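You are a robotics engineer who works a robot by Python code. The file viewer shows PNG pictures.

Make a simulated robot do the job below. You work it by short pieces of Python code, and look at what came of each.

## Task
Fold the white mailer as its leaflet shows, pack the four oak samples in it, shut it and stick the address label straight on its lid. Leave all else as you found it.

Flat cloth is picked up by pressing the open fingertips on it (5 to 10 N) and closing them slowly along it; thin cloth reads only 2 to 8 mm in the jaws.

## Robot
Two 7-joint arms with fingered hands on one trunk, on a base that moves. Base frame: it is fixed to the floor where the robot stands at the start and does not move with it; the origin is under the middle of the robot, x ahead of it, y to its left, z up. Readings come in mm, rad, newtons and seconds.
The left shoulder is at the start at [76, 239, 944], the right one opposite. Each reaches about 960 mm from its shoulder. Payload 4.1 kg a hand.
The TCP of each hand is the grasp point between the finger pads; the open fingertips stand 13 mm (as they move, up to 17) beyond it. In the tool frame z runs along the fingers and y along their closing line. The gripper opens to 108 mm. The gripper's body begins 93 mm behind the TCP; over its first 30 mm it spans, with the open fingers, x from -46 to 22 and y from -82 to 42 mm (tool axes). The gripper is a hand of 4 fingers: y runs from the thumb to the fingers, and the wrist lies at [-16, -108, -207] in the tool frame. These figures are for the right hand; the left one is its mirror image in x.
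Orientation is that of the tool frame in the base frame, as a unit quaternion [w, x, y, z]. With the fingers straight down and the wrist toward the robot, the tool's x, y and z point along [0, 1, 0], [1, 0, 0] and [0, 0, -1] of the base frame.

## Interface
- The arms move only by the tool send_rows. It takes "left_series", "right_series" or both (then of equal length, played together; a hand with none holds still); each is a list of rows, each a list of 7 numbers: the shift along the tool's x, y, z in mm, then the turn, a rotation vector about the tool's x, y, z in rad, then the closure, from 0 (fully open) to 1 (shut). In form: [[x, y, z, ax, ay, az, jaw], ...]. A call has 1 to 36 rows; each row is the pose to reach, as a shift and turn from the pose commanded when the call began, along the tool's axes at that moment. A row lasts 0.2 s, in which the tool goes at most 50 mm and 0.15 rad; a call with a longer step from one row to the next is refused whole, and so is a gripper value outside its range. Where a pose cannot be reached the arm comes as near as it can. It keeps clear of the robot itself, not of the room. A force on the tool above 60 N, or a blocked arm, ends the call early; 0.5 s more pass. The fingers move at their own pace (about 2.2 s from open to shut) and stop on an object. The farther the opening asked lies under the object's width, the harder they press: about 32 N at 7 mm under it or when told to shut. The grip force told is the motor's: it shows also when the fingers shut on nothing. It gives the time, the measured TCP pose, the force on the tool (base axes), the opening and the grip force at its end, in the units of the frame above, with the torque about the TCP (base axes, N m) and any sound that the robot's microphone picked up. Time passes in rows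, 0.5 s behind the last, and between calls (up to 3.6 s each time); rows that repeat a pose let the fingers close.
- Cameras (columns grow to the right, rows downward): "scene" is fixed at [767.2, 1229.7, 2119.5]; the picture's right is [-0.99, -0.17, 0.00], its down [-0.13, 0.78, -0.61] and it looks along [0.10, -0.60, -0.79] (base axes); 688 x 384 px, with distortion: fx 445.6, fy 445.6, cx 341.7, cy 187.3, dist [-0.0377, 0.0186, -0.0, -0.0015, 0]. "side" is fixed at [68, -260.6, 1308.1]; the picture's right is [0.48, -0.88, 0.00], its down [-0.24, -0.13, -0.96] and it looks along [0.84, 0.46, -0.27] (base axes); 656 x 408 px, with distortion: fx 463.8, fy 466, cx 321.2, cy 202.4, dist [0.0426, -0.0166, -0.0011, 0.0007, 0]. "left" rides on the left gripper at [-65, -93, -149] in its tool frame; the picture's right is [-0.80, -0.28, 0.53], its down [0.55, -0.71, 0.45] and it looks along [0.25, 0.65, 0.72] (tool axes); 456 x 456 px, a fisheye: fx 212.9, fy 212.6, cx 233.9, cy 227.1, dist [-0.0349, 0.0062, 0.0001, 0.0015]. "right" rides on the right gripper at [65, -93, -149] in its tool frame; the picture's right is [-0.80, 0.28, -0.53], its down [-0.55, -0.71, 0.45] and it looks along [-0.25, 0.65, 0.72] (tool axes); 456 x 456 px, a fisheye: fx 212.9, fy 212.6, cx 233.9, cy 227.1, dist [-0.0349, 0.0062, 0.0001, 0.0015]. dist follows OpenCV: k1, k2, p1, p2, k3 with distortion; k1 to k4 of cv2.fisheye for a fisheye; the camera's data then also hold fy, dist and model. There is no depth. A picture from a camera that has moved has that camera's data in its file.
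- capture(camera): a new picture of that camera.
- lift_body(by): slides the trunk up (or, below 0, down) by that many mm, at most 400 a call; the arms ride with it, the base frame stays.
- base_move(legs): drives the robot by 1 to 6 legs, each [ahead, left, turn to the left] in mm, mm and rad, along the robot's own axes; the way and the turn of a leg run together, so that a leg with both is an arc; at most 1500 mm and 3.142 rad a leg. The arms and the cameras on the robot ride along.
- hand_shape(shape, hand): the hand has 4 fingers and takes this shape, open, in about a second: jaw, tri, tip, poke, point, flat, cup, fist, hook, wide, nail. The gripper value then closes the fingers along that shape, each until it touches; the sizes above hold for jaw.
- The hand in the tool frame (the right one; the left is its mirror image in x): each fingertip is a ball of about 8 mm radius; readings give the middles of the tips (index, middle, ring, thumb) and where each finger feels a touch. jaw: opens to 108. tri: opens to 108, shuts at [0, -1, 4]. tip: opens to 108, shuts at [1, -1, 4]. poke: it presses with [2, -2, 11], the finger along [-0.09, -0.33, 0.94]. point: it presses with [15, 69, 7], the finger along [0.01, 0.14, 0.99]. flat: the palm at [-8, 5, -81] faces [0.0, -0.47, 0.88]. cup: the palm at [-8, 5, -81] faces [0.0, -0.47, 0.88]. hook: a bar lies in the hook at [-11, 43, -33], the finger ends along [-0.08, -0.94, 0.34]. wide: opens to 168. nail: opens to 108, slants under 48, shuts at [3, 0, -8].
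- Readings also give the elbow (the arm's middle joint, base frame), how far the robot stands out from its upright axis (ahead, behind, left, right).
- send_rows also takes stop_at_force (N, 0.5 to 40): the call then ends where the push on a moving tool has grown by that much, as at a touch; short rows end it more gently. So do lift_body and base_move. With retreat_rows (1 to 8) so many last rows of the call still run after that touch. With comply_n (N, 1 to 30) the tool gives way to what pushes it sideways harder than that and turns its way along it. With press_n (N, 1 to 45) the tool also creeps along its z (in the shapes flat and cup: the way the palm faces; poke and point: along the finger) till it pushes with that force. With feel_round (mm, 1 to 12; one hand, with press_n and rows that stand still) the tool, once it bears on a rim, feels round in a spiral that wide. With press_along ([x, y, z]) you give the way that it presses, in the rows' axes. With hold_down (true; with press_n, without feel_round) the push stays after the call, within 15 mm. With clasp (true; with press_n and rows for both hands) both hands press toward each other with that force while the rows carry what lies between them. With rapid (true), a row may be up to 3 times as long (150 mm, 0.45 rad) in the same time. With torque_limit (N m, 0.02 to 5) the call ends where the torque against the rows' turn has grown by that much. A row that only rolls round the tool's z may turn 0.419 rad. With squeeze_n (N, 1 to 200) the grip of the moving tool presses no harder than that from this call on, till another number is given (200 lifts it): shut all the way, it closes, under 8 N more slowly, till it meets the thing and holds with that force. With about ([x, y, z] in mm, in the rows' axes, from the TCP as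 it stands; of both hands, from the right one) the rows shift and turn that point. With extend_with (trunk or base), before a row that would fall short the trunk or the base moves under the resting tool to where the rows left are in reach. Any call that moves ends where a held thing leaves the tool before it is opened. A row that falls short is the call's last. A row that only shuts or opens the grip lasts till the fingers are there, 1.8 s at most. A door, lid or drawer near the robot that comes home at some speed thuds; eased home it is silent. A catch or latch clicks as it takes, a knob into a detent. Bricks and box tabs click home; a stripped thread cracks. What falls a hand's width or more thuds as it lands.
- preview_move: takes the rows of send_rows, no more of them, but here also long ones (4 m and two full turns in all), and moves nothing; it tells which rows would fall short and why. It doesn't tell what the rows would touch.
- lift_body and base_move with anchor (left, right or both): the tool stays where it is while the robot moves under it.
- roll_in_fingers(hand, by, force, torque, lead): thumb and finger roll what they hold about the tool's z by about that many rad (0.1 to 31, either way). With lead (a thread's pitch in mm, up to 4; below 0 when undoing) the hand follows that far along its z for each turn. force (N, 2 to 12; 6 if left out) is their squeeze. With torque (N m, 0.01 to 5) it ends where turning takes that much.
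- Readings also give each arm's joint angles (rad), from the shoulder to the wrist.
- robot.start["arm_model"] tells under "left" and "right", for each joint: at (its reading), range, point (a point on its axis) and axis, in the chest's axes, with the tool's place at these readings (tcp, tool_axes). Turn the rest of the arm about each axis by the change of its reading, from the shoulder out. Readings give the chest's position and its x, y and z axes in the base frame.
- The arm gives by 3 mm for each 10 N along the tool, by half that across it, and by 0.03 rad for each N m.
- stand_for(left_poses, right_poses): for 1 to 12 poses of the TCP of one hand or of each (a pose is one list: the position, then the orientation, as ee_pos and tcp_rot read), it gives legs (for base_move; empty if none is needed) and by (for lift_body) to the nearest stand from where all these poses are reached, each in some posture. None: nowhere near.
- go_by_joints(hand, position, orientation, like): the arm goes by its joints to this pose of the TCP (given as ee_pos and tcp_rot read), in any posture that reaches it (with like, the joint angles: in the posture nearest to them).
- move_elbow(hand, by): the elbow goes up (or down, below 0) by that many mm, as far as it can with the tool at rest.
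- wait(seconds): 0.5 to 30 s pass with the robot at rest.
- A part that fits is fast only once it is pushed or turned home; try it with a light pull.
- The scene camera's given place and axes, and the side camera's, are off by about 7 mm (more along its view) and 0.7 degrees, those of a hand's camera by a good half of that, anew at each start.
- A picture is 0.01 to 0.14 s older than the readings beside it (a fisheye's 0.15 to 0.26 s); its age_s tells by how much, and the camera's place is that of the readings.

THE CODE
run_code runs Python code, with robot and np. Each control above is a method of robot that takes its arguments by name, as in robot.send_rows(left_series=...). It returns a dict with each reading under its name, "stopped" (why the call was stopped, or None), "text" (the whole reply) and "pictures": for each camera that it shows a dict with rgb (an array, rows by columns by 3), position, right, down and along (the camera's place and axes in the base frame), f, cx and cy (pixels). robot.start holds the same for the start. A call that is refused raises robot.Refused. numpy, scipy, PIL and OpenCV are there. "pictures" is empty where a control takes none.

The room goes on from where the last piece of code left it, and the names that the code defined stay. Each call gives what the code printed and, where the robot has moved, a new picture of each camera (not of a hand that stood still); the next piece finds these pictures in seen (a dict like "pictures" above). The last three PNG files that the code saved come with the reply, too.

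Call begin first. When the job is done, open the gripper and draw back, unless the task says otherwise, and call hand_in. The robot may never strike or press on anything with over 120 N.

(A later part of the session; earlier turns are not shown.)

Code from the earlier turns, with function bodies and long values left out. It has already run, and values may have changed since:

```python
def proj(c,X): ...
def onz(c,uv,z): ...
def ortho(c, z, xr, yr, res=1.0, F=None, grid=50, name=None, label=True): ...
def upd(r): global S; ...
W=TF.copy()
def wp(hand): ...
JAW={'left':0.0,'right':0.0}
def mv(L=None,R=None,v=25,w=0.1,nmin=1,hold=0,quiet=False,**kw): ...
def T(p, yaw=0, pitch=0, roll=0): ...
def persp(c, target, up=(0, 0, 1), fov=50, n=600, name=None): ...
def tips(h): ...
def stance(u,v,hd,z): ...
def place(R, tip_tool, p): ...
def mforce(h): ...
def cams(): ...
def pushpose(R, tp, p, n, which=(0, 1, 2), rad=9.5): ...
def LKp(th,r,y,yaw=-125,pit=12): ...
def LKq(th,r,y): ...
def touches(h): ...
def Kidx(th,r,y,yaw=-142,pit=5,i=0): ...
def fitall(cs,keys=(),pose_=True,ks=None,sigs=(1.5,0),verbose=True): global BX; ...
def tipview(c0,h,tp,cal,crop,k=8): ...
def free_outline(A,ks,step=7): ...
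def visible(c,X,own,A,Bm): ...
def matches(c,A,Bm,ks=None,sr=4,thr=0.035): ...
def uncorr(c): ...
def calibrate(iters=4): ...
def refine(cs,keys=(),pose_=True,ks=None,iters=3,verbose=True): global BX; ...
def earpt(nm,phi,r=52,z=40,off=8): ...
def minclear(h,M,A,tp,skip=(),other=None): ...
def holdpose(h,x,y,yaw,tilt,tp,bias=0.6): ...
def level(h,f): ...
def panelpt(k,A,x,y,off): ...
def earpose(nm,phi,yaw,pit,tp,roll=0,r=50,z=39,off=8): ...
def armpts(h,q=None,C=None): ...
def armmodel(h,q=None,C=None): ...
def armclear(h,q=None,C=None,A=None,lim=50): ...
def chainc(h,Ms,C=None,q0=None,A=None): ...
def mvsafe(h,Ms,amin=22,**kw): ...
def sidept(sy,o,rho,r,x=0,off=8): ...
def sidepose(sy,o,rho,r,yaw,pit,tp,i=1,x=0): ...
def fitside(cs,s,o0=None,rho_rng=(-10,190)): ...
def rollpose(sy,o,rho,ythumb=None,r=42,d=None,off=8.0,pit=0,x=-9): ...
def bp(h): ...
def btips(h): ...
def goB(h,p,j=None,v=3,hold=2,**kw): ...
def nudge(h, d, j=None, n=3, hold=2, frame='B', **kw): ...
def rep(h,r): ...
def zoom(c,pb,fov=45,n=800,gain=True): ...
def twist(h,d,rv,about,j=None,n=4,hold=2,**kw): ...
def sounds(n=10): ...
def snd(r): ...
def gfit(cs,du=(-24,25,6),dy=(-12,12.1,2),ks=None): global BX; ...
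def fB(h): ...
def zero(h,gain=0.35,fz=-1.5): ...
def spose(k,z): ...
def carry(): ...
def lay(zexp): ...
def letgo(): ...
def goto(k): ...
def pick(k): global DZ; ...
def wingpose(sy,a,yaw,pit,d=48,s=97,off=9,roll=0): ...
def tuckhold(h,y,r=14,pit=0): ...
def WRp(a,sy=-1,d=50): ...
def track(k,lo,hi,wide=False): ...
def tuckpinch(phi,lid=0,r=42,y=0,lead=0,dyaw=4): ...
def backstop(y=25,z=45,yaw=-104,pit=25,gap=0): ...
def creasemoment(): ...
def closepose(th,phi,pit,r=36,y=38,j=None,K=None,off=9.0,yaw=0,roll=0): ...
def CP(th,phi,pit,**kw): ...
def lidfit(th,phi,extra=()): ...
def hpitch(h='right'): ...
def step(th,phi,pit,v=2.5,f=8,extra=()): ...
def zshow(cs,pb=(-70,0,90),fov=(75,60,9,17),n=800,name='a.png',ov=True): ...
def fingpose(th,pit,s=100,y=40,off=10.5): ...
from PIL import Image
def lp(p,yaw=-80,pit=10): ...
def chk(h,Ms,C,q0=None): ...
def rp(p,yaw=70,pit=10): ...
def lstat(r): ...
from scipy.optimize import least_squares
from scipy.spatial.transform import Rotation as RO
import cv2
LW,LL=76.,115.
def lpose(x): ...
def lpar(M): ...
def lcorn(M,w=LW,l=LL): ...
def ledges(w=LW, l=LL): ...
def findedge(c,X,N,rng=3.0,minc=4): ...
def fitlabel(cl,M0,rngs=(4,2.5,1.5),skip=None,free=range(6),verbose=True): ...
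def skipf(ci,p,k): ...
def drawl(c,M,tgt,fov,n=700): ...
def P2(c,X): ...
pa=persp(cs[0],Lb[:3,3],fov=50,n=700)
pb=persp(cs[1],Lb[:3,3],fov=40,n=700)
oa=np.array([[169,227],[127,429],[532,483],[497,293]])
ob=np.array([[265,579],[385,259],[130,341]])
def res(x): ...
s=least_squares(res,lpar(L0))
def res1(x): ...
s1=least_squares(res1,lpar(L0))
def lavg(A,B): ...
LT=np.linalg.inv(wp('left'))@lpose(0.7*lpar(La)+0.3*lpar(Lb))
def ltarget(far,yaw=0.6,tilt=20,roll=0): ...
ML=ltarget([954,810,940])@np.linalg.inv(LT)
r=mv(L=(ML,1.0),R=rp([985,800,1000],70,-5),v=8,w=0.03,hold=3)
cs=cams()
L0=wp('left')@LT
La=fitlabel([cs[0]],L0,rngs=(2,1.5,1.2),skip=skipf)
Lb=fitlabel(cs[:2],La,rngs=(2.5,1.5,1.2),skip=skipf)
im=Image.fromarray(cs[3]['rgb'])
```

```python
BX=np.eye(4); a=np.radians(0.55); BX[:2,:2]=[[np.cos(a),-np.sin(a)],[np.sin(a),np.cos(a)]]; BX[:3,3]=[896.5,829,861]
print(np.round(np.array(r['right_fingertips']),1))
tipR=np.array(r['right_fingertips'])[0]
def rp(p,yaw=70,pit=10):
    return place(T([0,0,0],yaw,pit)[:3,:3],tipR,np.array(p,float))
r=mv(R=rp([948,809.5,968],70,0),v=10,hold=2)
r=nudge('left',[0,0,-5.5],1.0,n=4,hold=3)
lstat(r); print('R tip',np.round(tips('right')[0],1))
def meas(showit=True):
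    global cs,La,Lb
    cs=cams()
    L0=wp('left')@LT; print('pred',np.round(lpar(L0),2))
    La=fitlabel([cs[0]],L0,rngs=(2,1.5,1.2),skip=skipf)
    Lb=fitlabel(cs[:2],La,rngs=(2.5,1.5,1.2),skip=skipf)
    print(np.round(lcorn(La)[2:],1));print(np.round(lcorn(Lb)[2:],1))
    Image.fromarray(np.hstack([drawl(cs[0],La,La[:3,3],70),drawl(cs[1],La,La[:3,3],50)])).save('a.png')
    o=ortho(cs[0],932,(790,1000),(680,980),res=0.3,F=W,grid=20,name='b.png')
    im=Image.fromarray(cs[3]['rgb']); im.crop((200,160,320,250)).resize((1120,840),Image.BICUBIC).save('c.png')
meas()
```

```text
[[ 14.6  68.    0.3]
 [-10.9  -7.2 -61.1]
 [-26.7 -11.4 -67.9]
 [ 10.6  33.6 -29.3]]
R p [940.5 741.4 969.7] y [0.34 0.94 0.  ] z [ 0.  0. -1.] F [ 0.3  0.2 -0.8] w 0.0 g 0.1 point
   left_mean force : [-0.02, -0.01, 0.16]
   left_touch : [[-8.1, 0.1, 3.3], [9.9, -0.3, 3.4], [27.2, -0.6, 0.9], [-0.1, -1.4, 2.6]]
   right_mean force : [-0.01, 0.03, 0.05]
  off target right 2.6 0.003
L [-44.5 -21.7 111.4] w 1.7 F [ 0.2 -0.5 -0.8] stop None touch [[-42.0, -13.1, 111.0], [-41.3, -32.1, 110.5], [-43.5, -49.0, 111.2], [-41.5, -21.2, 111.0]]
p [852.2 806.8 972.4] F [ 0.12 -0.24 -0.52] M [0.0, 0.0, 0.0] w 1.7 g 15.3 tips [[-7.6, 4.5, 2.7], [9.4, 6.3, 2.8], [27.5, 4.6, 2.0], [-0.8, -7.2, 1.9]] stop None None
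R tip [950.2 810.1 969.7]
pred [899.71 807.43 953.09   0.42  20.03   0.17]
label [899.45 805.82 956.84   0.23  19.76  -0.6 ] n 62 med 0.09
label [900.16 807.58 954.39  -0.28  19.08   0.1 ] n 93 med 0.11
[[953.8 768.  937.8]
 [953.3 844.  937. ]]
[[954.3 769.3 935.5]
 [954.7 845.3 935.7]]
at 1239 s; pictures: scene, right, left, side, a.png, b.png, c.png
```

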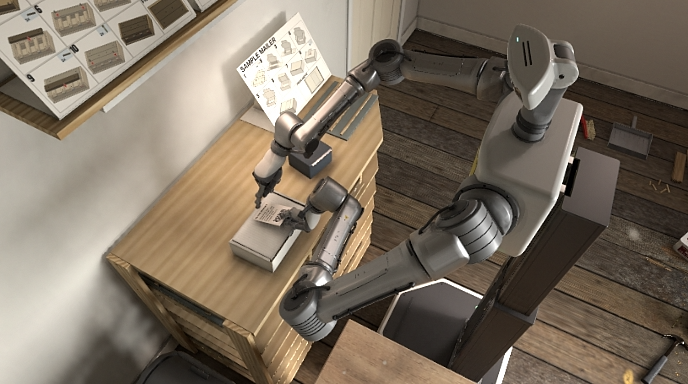

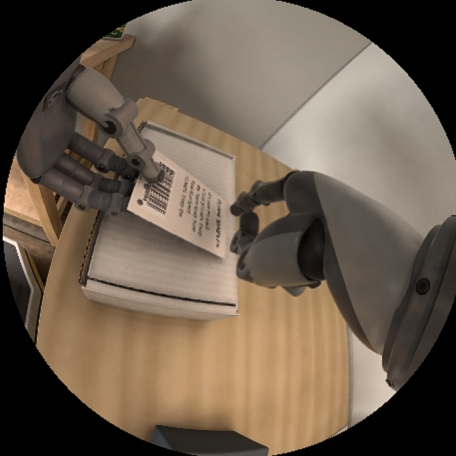

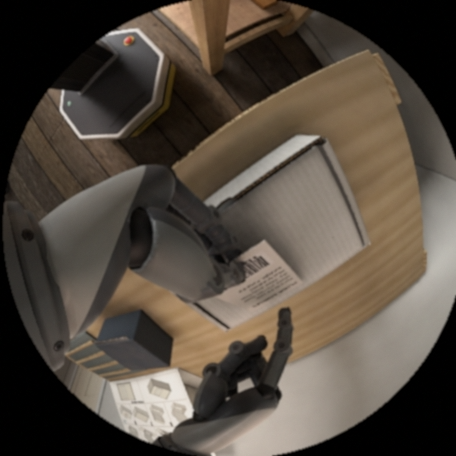

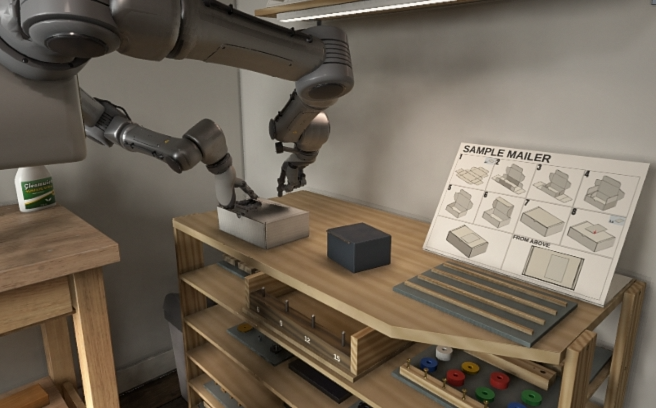

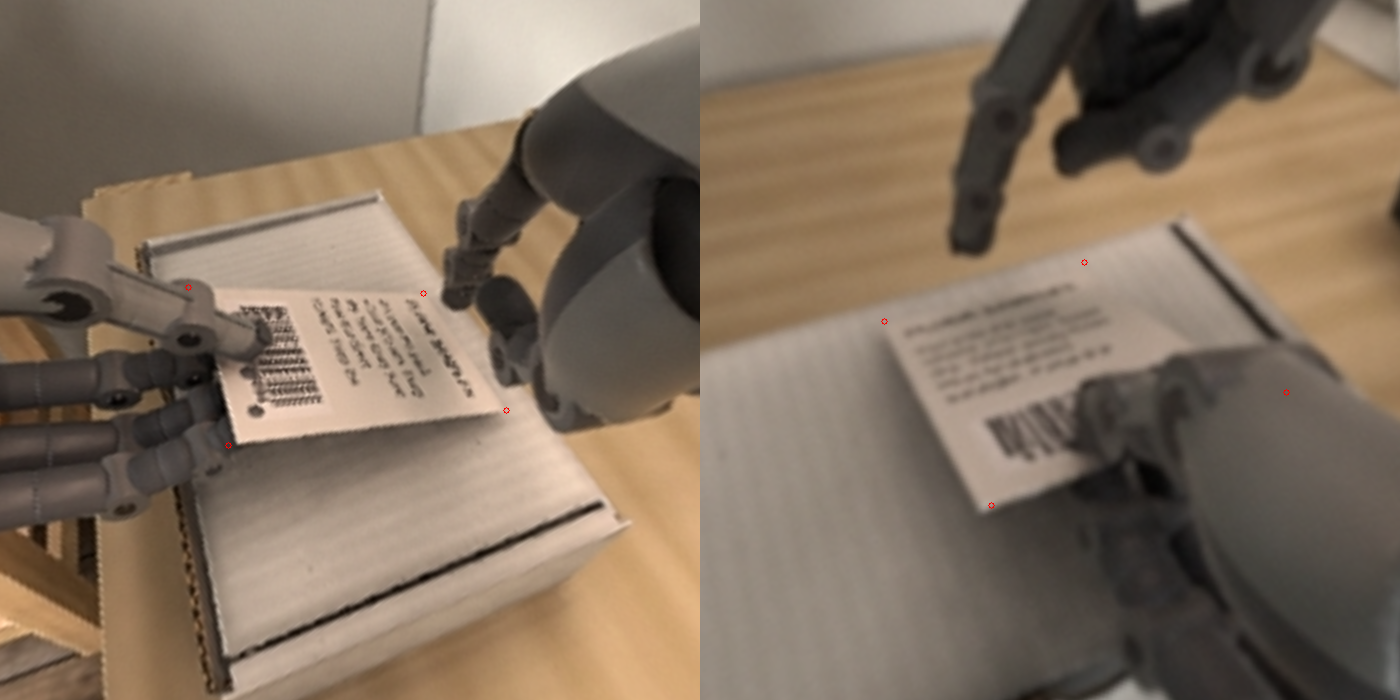

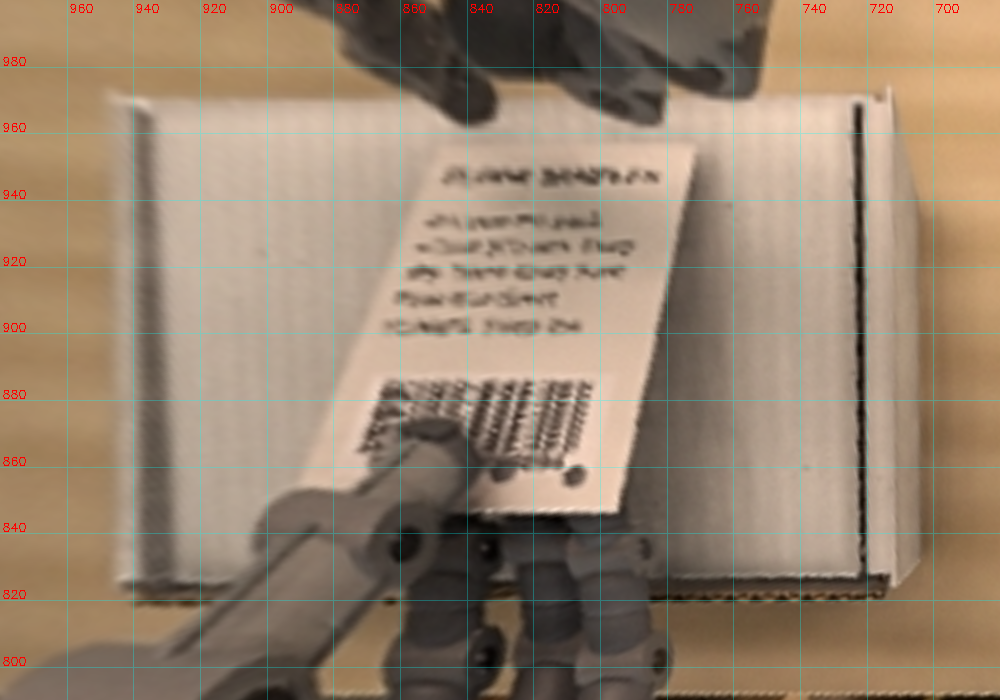

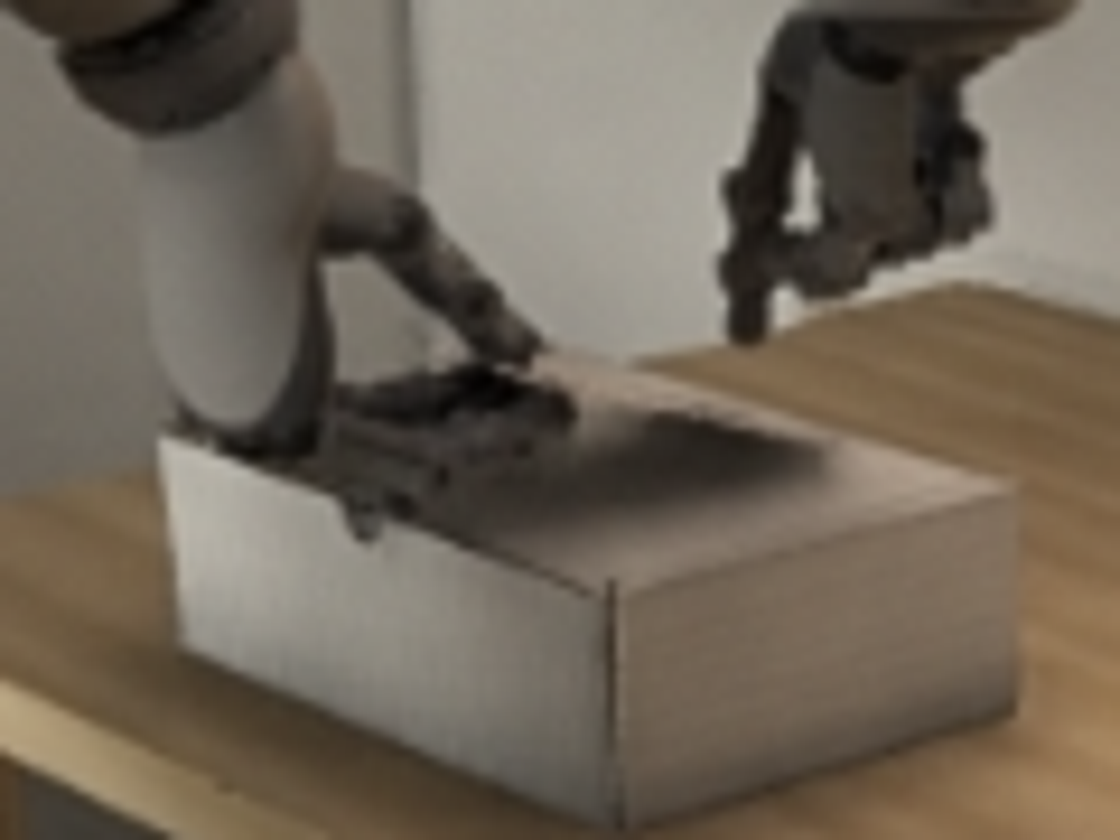

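```python
r=nudge('right',[-2.3,0,-17],None,n=5,hold=3)
print('R tip',np.round(tips('right')[0],1),np.round(mforce('right'),2))
for k in range(8):
    r=nudge('right',[0,0,-1.5],None,n=1,hold=3)
    f=mforce('right'); print('R tip',np.round(tips('right')[0],1),np.round(f,2),np.round(mforce('left'),2),r.get('right_touch'))
    if f[2]>0.9: break
meas()
```

```text
R [ 39.5 -87.   90.8] w 0.0 F [ 0.  -0.4  0.2] stop None touch []
R tip [946.5 811.2 951.7] [-0.05 -0.18  0.  ]
R [ 38.6 -87.   88.4] w 0.0 F [-0.1  0.5 -0.2] stop None touch []
R tip [945.5 811.2 949.3] [-0.02 -0.17  0.07] [0.02 0.12 0.12] None
R [ 39.9 -87.2  88.9] w 0.0 F [0.2 0.1 0. ] stop None touch []
R tip [946.9 811.  949.8] [-0.4   0.04 -0.12] [-0.08  0.06 -0.13] None
R [ 39.9 -87.2  86.1] w 0.0 F [0.4 0.9 0.3] stop None touch []
R tip [946.9 811.  947. ] [-0.21 -0.1  -0.06] [0.26 0.14 0.08] None
R [ 41.2 -87.1  84.6] w 0.0 F [-0.3 -0.5  0.3] stop None touch []
R tip [948.2 811.1 945.5] [ 0.2   0.25 -0.07] [ 0.16 -0.35 -0.04] None
R [ 40.5 -87.5  83.5] w 0.0 F [-0.8 -0.2  0. ] stop None touch []
R tip [947.5 810.7 944.4] [-0.45  0.18 -0.08] [-0.    0.27 -0.05] None
R [ 38.9 -87.8  82.3] w 0.0 F [0.4 0.7 0.4] stop None touch [[46.5, -19.6, 77.0], None, None, None]
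R tip [945.1 808.8 943.7] [0.14 0.33 0.95] [-0.38 -0.08 -0.3 ] [[16.9, 66.4, 5.6], None, None, None]
pred [899.71 807.43 953.09   0.42  20.03   0.17]
label [901.27 806.46 952.39   0.08  21.41   0.14] n 50 med 0.13
label [903.4  807.22 950.81  -0.57  20.78   0.24] n 81 med 0.14
[[954.8 768.5 931.3]
 [954.8 844.5 931.5]]
[[956.7 768.7 930.3]
 [957.6 844.7 930.6]]
at 1262 s; pictures: scene, right, side, a.png, b.png, c.png
```

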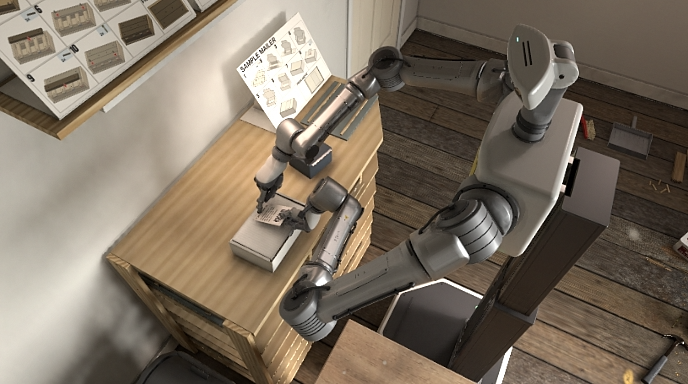

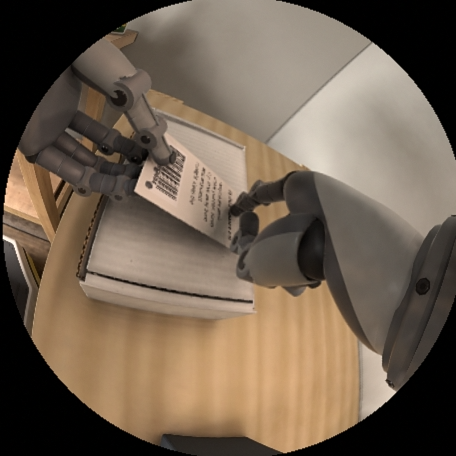

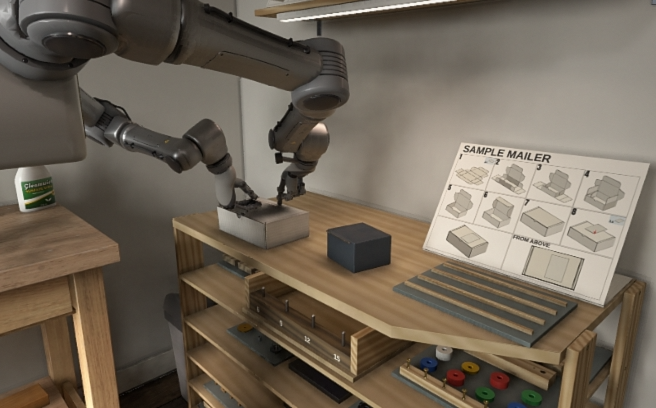

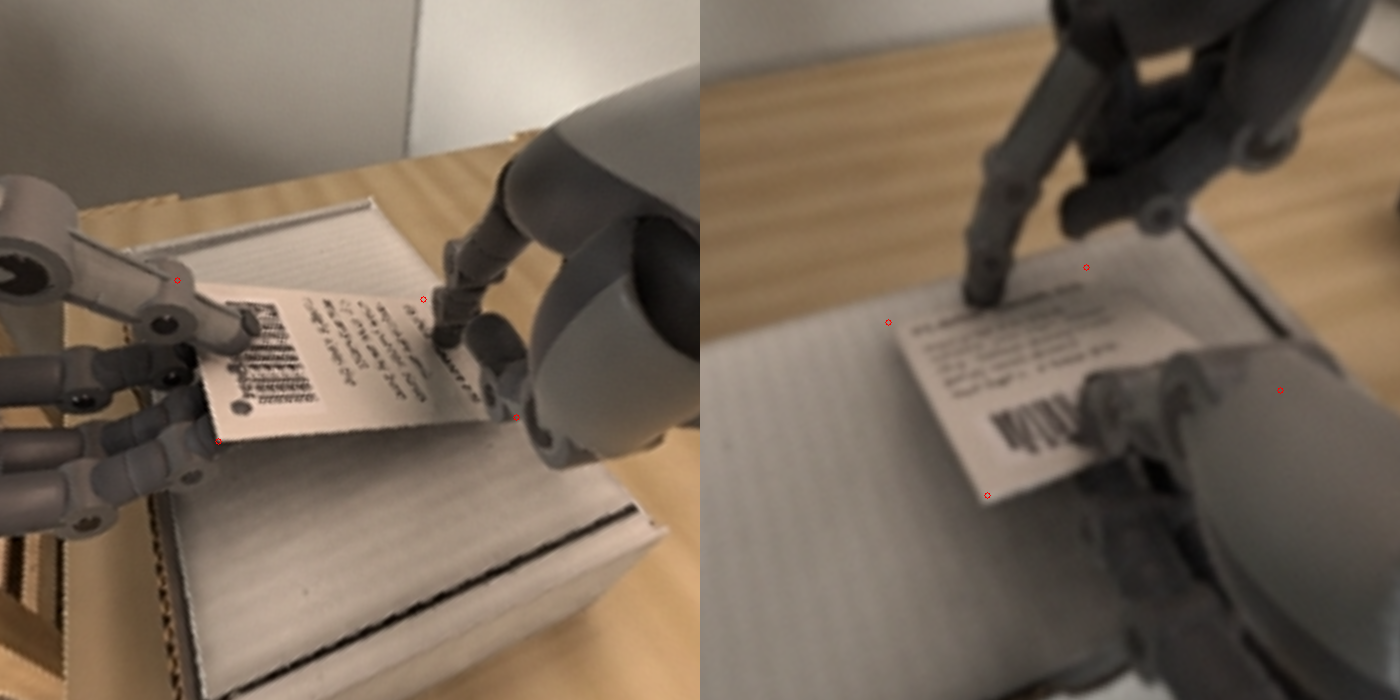

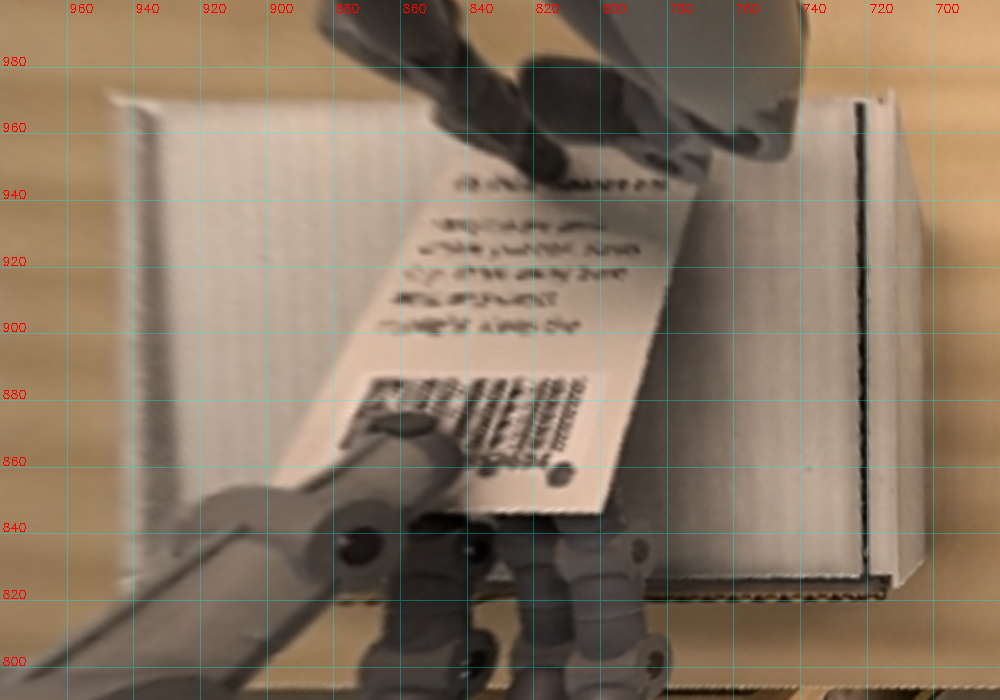

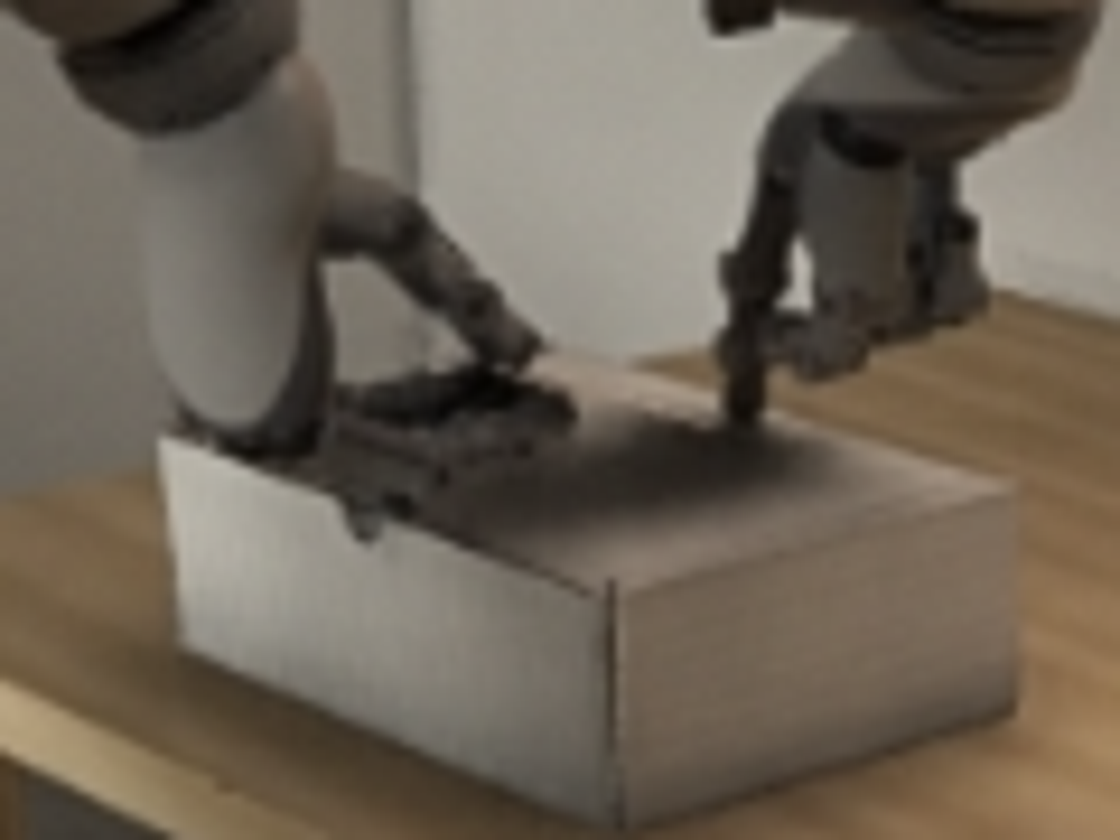

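```python
j=JAW['right']; print(j)
r=robot.send_rows(right_series=[[0,0,0,0,0,0,j]]*7,press_n=2.0,press_along=[0,0,1],hold_down=True); upd(r)
print(r['stopped'],'R tip',np.round(tips('right')[0],1),np.round(mforce('right'),2),r.get('heard'))
r=robot.wait(seconds=1); upd(r)
print('R tip',np.round(tips('right')[0],1),np.round(mforce('right'),2),np.round(mforce('left'),2))
# open 1.0 -> 0.9, rising so that the lower fingers sink only a little
rows=[[0,-1.0*k,0,0,0,0,1-0.025*k] for k in range(1,5)]+[[0,-4,0,0,0,0,0.9]]*4
r=robot.send_rows(left_series=rows); upd(r); JAW['left']=0.9
lstat(r); print(r.get('left_touch')); print(np.round(tips('left'),1))
print('R tip',np.round(tips('right')[0],1),np.round(mforce('right'),2))
meas()
```

```text
0.0
None R tip [946.  810.  943.4] [ 0.51 -0.2   2.3 ] None
R tip [946.  810.  943.4] [ 0.3  -0.42  1.78] [-0.14  0.05 -0.16]
p [854.7 808.3 975.7] F [ 0.1  -0.11 -0.14] M [0.02, -0.03, 0.0] w 11.0 g 0.1 tips [[-8.3, 10.0, 3.1], [10.1, 10.8, 2.5], [27.4, 9.1, 2.7], [-1.2, -10.8, 2.7]] stop None None
None
[[854.4 816.2 964.2]
 [852.8 798.4 964.4]
 [853.9 781.1 965.3]
 [861.5 809.1 984.6]]
R tip [947.3 810.2 943.9] [0.48 0.15 2.27]
pred [902.22 808.77 956.39   0.42  20.03   0.17]
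label [901.96 810.01 953.76  -0.74  19.43   1.25] n 15 med 0.24
label [900.12 808.62 954.08  -0.06  18.46   2.83] n 60 med 0.19
[[955.4 771.3 933.8]
 [956.9 847.3 935.4]]
[[954.  770.6 934.1]
 [955.3 846.5 937.7]]
at 1271 s; pictures: scene, left, side, a.png, b.png, c.png
```

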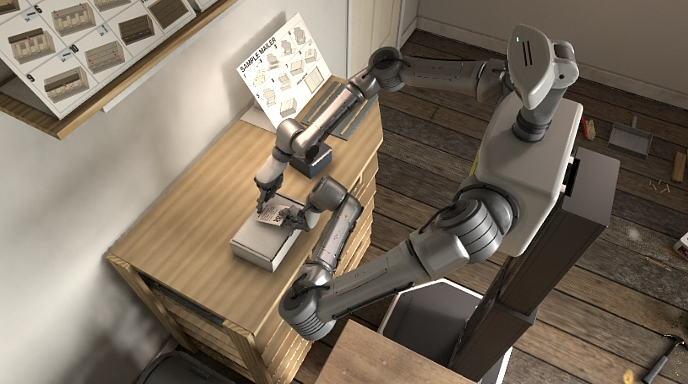

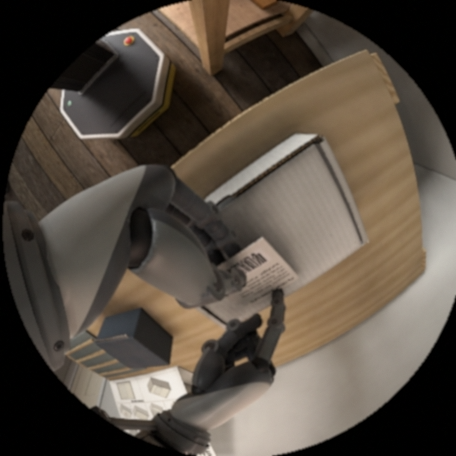

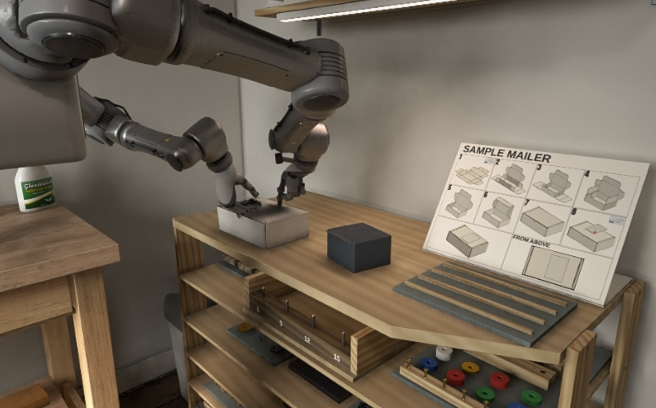

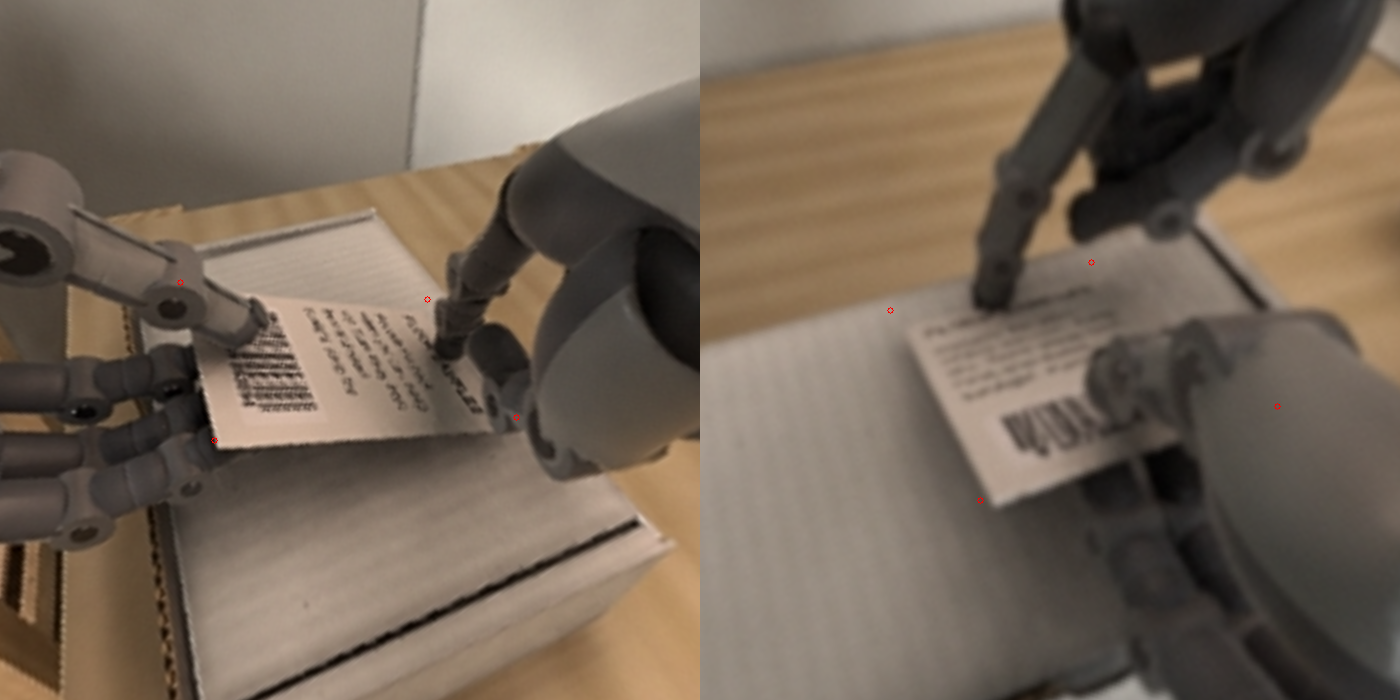

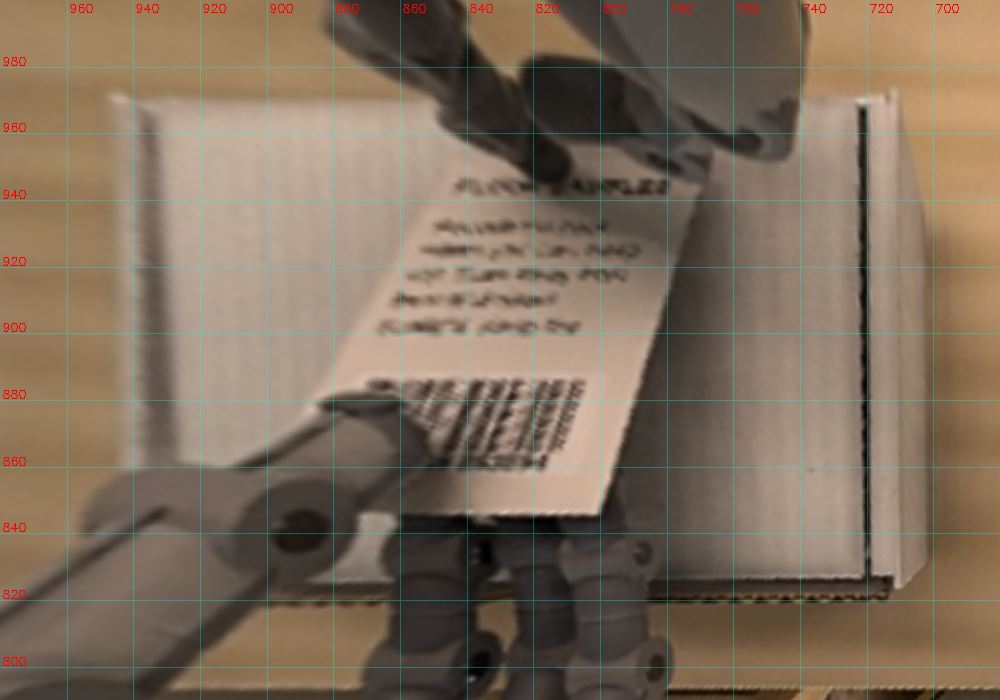

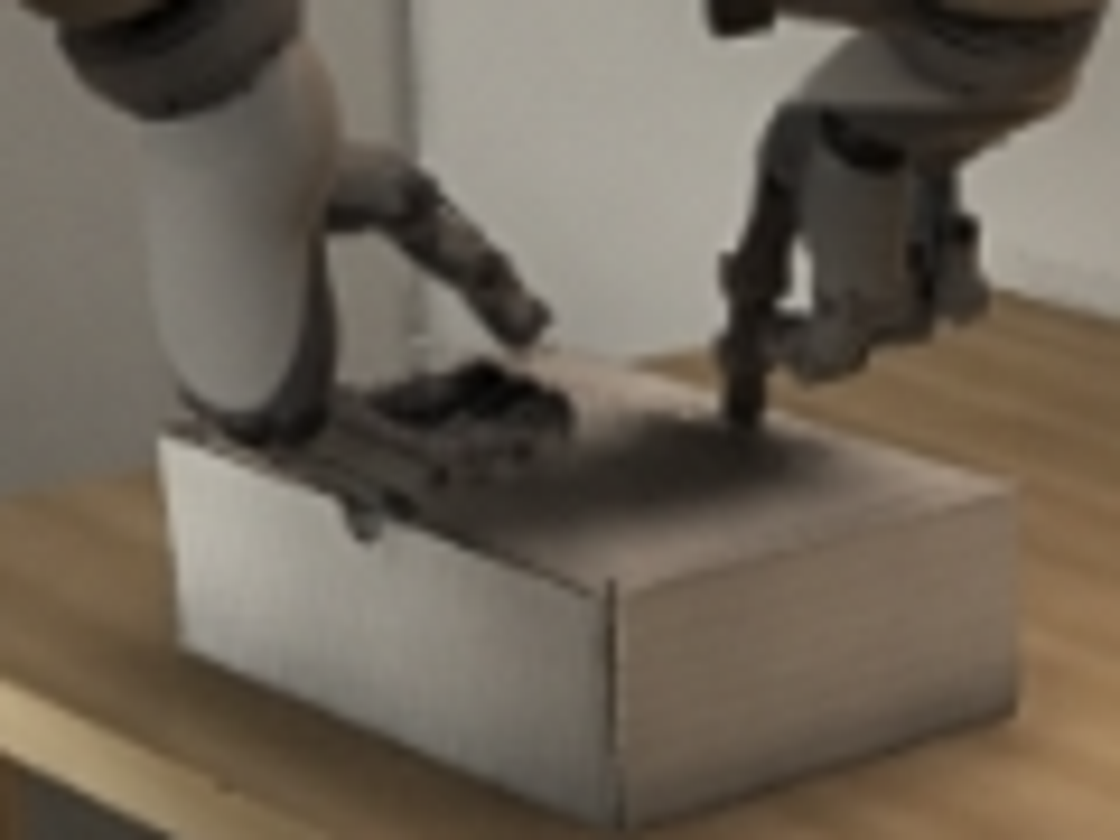

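```python
M0=wp('left').copy(); tm=tips('left')[:3].mean(0)
def about(M,c,ang,d):
    R=RO.from_rotvec(np.radians(ang)*np.array([-0.01,1,0])).as_matrix()
    N=M.copy(); N[:3,:3]=R@M[:3,:3]; N[:3,3]=c+R@(M[:3,3]-c)+np.array(d,float); return N
def torow(M0,M,j):
    D=np.linalg.inv(M0)@M; return [float(x) for x in np.r_[D[:3,3],RO.from_matrix(D[:3,:3]).as_rotvec(),j]]
Ms=[about(M0,tm,18*t,[-1.5*t,0,-13*t**1.5]) for t in np.linspace(0,1,15)[1:]]
chk('left',Ms[6::7],None if 0 else stance(247,641,0,1366))
rows=[torow(M0,M,0.9) for M in Ms]; rows+= [rows[-1]]*3
p=robot.preview_move(left_series=rows); print(p['text'][:80])
if 'every row' in p['text']:
    r=robot.send_rows(left_series=rows,stop_at_force=2.5); upd(r); lstat(r); print(r.get('left_touch')); print(np.round(tips('left'),1))
    print('R tip',np.round(tips('right')[0],1),np.round(mforce('right'),2))
def look2():
    global cs
    cs=cams()
    Image.fromarray(np.hstack([persp(cs[0],[890,810,945],fov=70,n=700)['rgb'],persp(cs[1],[890,810,945],fov=55,n=700)['rgb']])).save('a.png')
    o=ortho(cs[0],932,(790,1000),(680,980),res=0.3,F=W,grid=20,name='b.png')
    im=Image.fromarray(cs[3]['rgb']); im.crop((200,160,320,250)).resize((1120,840),Image.BICUBIC).save('c.png')
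look2()
```

```text
[ 1.03  0.86 -1.54  2.08  0.69 -1.3  -1.52] err 0.000 mar 0.43 elb [ 633. 1096. 1262.]
   [ 1.11  0.85 -1.55  2.02  0.94 -1.27 -1.61] err 0.000 mar 0.50 elb [ 648. 1086. 1284.]
every row is in reach
left fingertips at the last pose, as now bent (base frame)
p [855.5 806.7 961.8] F [-0.05 -0.06 -0.15] M [0.0, 0.02, -0.02] w 10.9 g 0.1 tips [[-9.1, 12.5, 4.0], [9.7, 13.1, 4.0], [26.8, 15.1, 1.6], [-0.1, -13.6, 2.6]] stop None None
None
[[850.3 816.2 950. ]
 [849.8 797.5 948.9]
 [846.7 780.4 948.4]
 [866.4 806.5 970.2]]
R tip [946.6 810.2 941.5] [ 0.13 -0.66  1.83]
at 1277 s; pictures: scene, left, side, a.png, b.png, c.png
```

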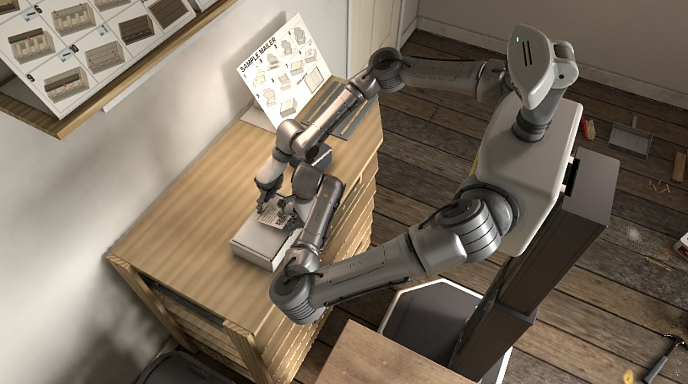

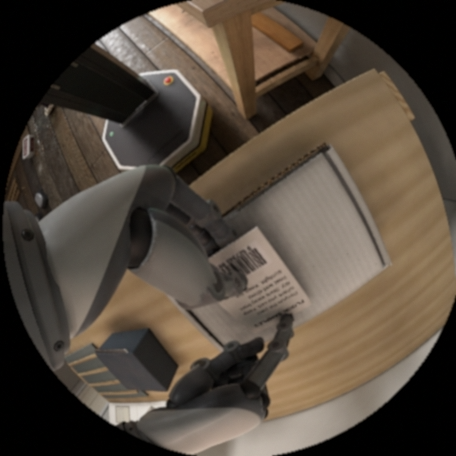

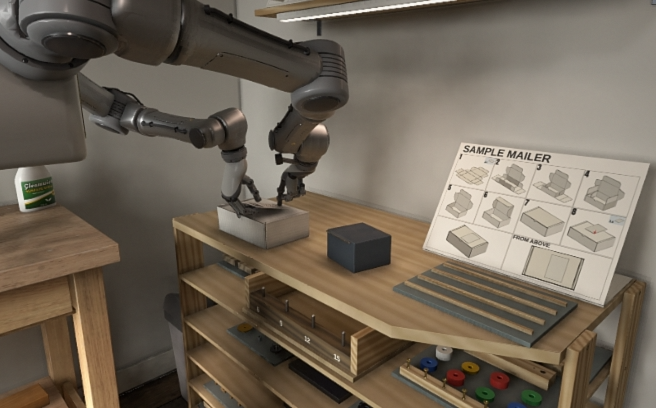

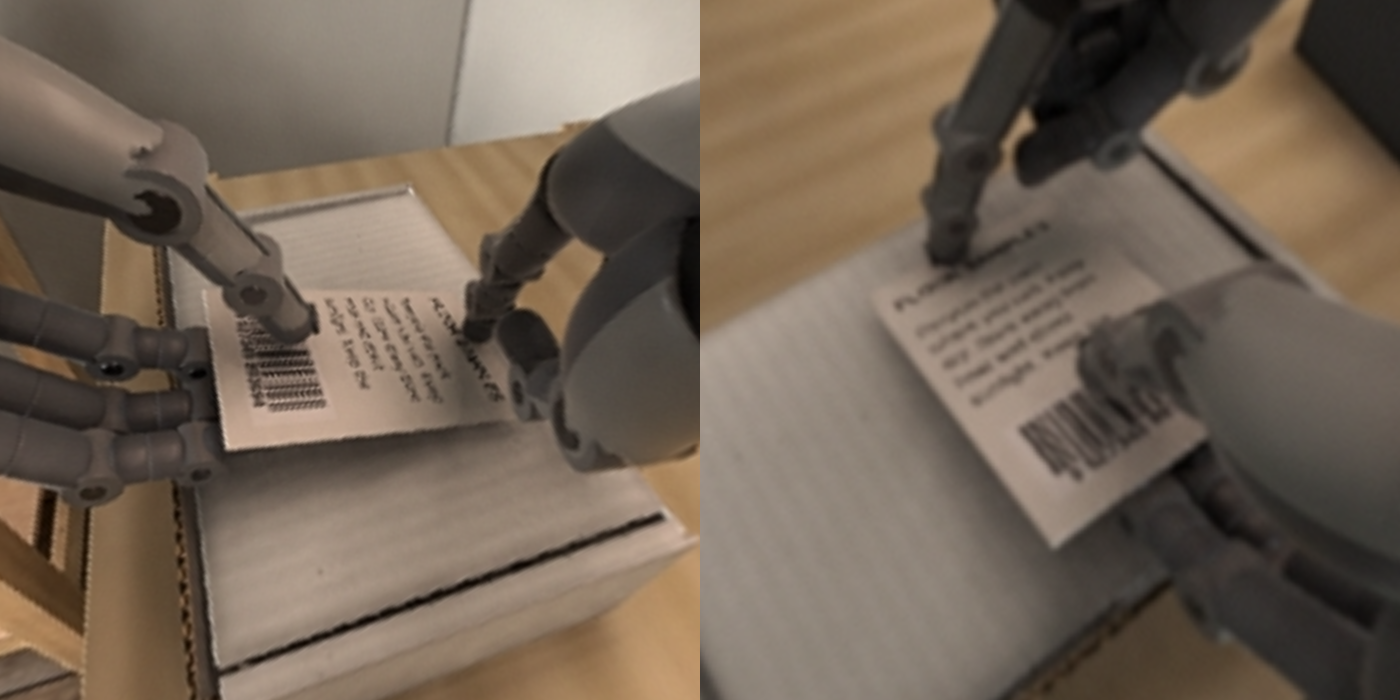

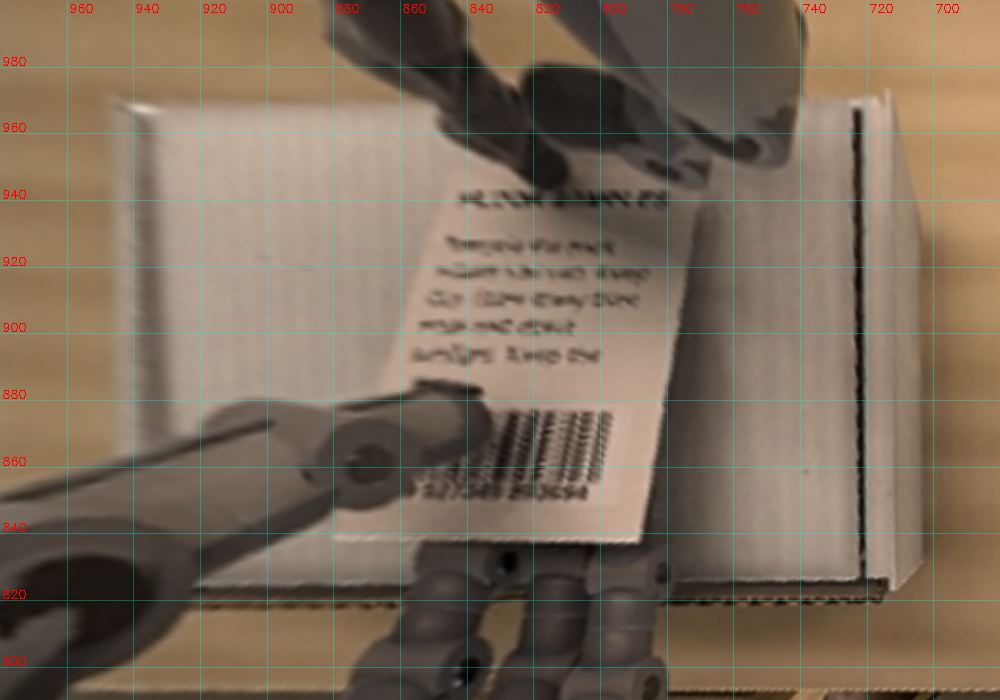

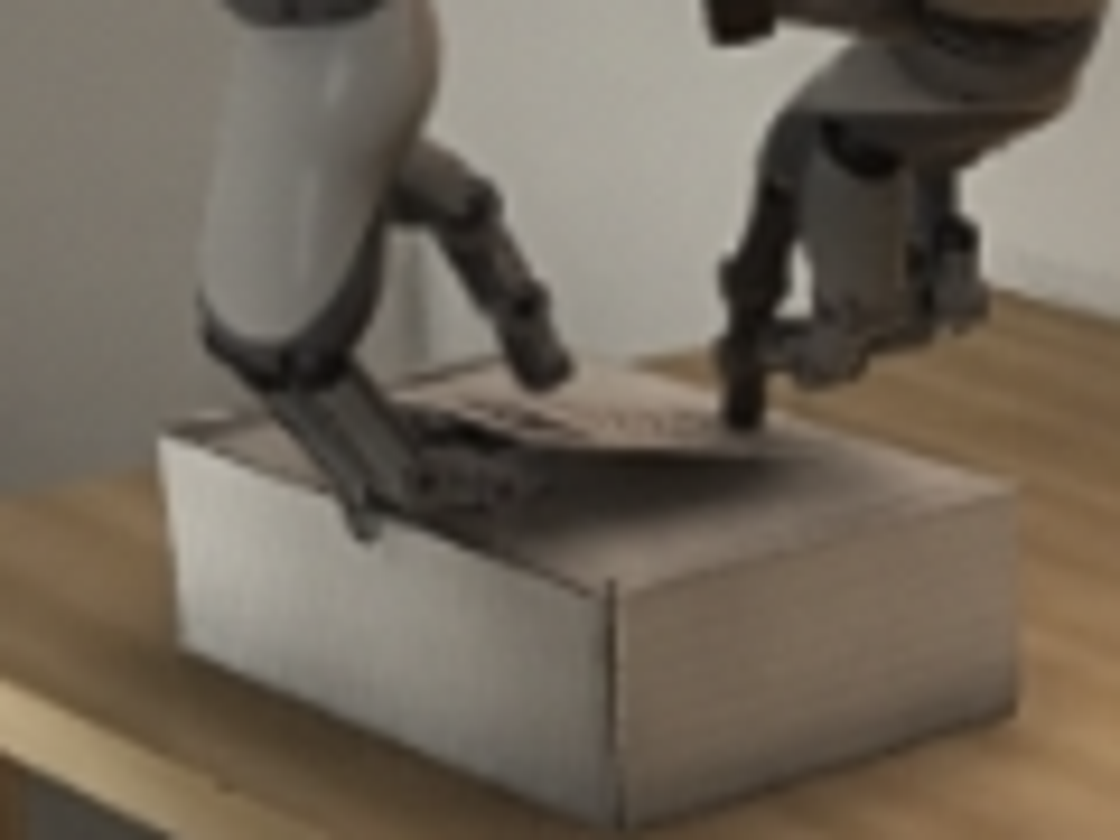

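```python
def skip2(ci,p,k):
    if ci==0: return k=='F' or (k=='L' and (-45<p[0]<-5 or p[0]>40)) or (k=='R' and p[0]>40)
    if ci==1: return (k=='N' and p[1]<-15) or (k=='R' and p[0]<5) or (k=='F')
    return False
L0=ltarget([952.5,808.5,932],0,11.5,0)
La=fitlabel([cs[0]],L0,rngs=(3,2,1.5,1.2),skip=skip2)
Lc=fitlabel([cs[1]],La,rngs=(3,2,1.5,1.2),skip=lambda ci,p,k:skip2(1,p,k))
Lb=fitlabel(cs[:2],La,rngs=(2.5,1.5,1.2),skip=skip2)
print(np.round(lcorn(La),1)); print(np.round(lcorn(Lc),1))
Image.fromarray(np.hstack([drawl(cs[0],La,La[:3,3],70),drawl(cs[1],Lc,La[:3,3],50)])).save('a.png')
def linefit(c,p0,p1,z,nrm,rng=2.0,n=30,F=None):
    # edge near the segment p0-p1 (W) in the plane z; returns points in W
    out=[]
    for t in np.linspace(0,1,n):
        X=np.r_[np.array(p0)*(1-t)+np.array(p1)*t,z]
        q=findedge(c,X,np.r_[nrm,0.],rng)
        if q is not None:
            Y=np.asarray(onz(c,q,z)).reshape(3); out.append((np.linalg.inv(W)@np.r_[Y,1])[:2])
    out=np.array(out)
    if len(out)<5: return None
    ax=0 if abs(nrm[0])>0.5 else 1
    s=least_squares(lambda k:out[:,ax]-k[0]-k[1]*(out[:,1-ax]-out[:,1-ax].mean()),[out[:,ax].mean(),0],loss='cauchy',f_scale=0.3)
    yaw=np.degrees(np.arctan(s.x[1]))*(-1 if ax==0 else 1)
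    return np.round([s.x[0],out[:,1-ax].mean(),yaw,len(out),np.median(abs(s.fun))],2)
print('R lid front',linefit(cs[0],(826,725),(825,915),931,[1,0]))
print('R right gap lid side',linefit(cs[0],(830,723),(962,724),932,[0,1],1.2))
print('R back',linefit(cs[0],(969,860),(969,930),932,[1,0]))
o=ortho(cs[1],932,(790,1000),(680,980),res=0.3,F=W,grid=20,name='b.png')
```

```text
label [895.97 805.72 946.84  -0.37  13.92  -0.63] n 47 med 0.12
label [893.75 807.24 946.11  -1.25  15.24  -0.86] n 39 med 0.07
label [895.98 807.19 945.12  -0.83  13.12  -0.31] n 77 med 0.08
[[840.3 844.1 960.3]
 [840.  768.1 961.1]
 [951.6 767.4 933.4]
 [951.9 843.4 932.6]]
[[839.  846.4 960.7]
 [837.6 770.5 961.8]
 [948.5 768.  931.5]
 [949.9 844.  930.4]]
R lid front [824.96 821.76   0.54  26.     0.1 ]
R right gap lid side [723.34 896.     0.85  30.     0.15]
R back [968.5  896.21   0.7   29.     0.25]
at 1277 s; pictures: a.png, b.png
```

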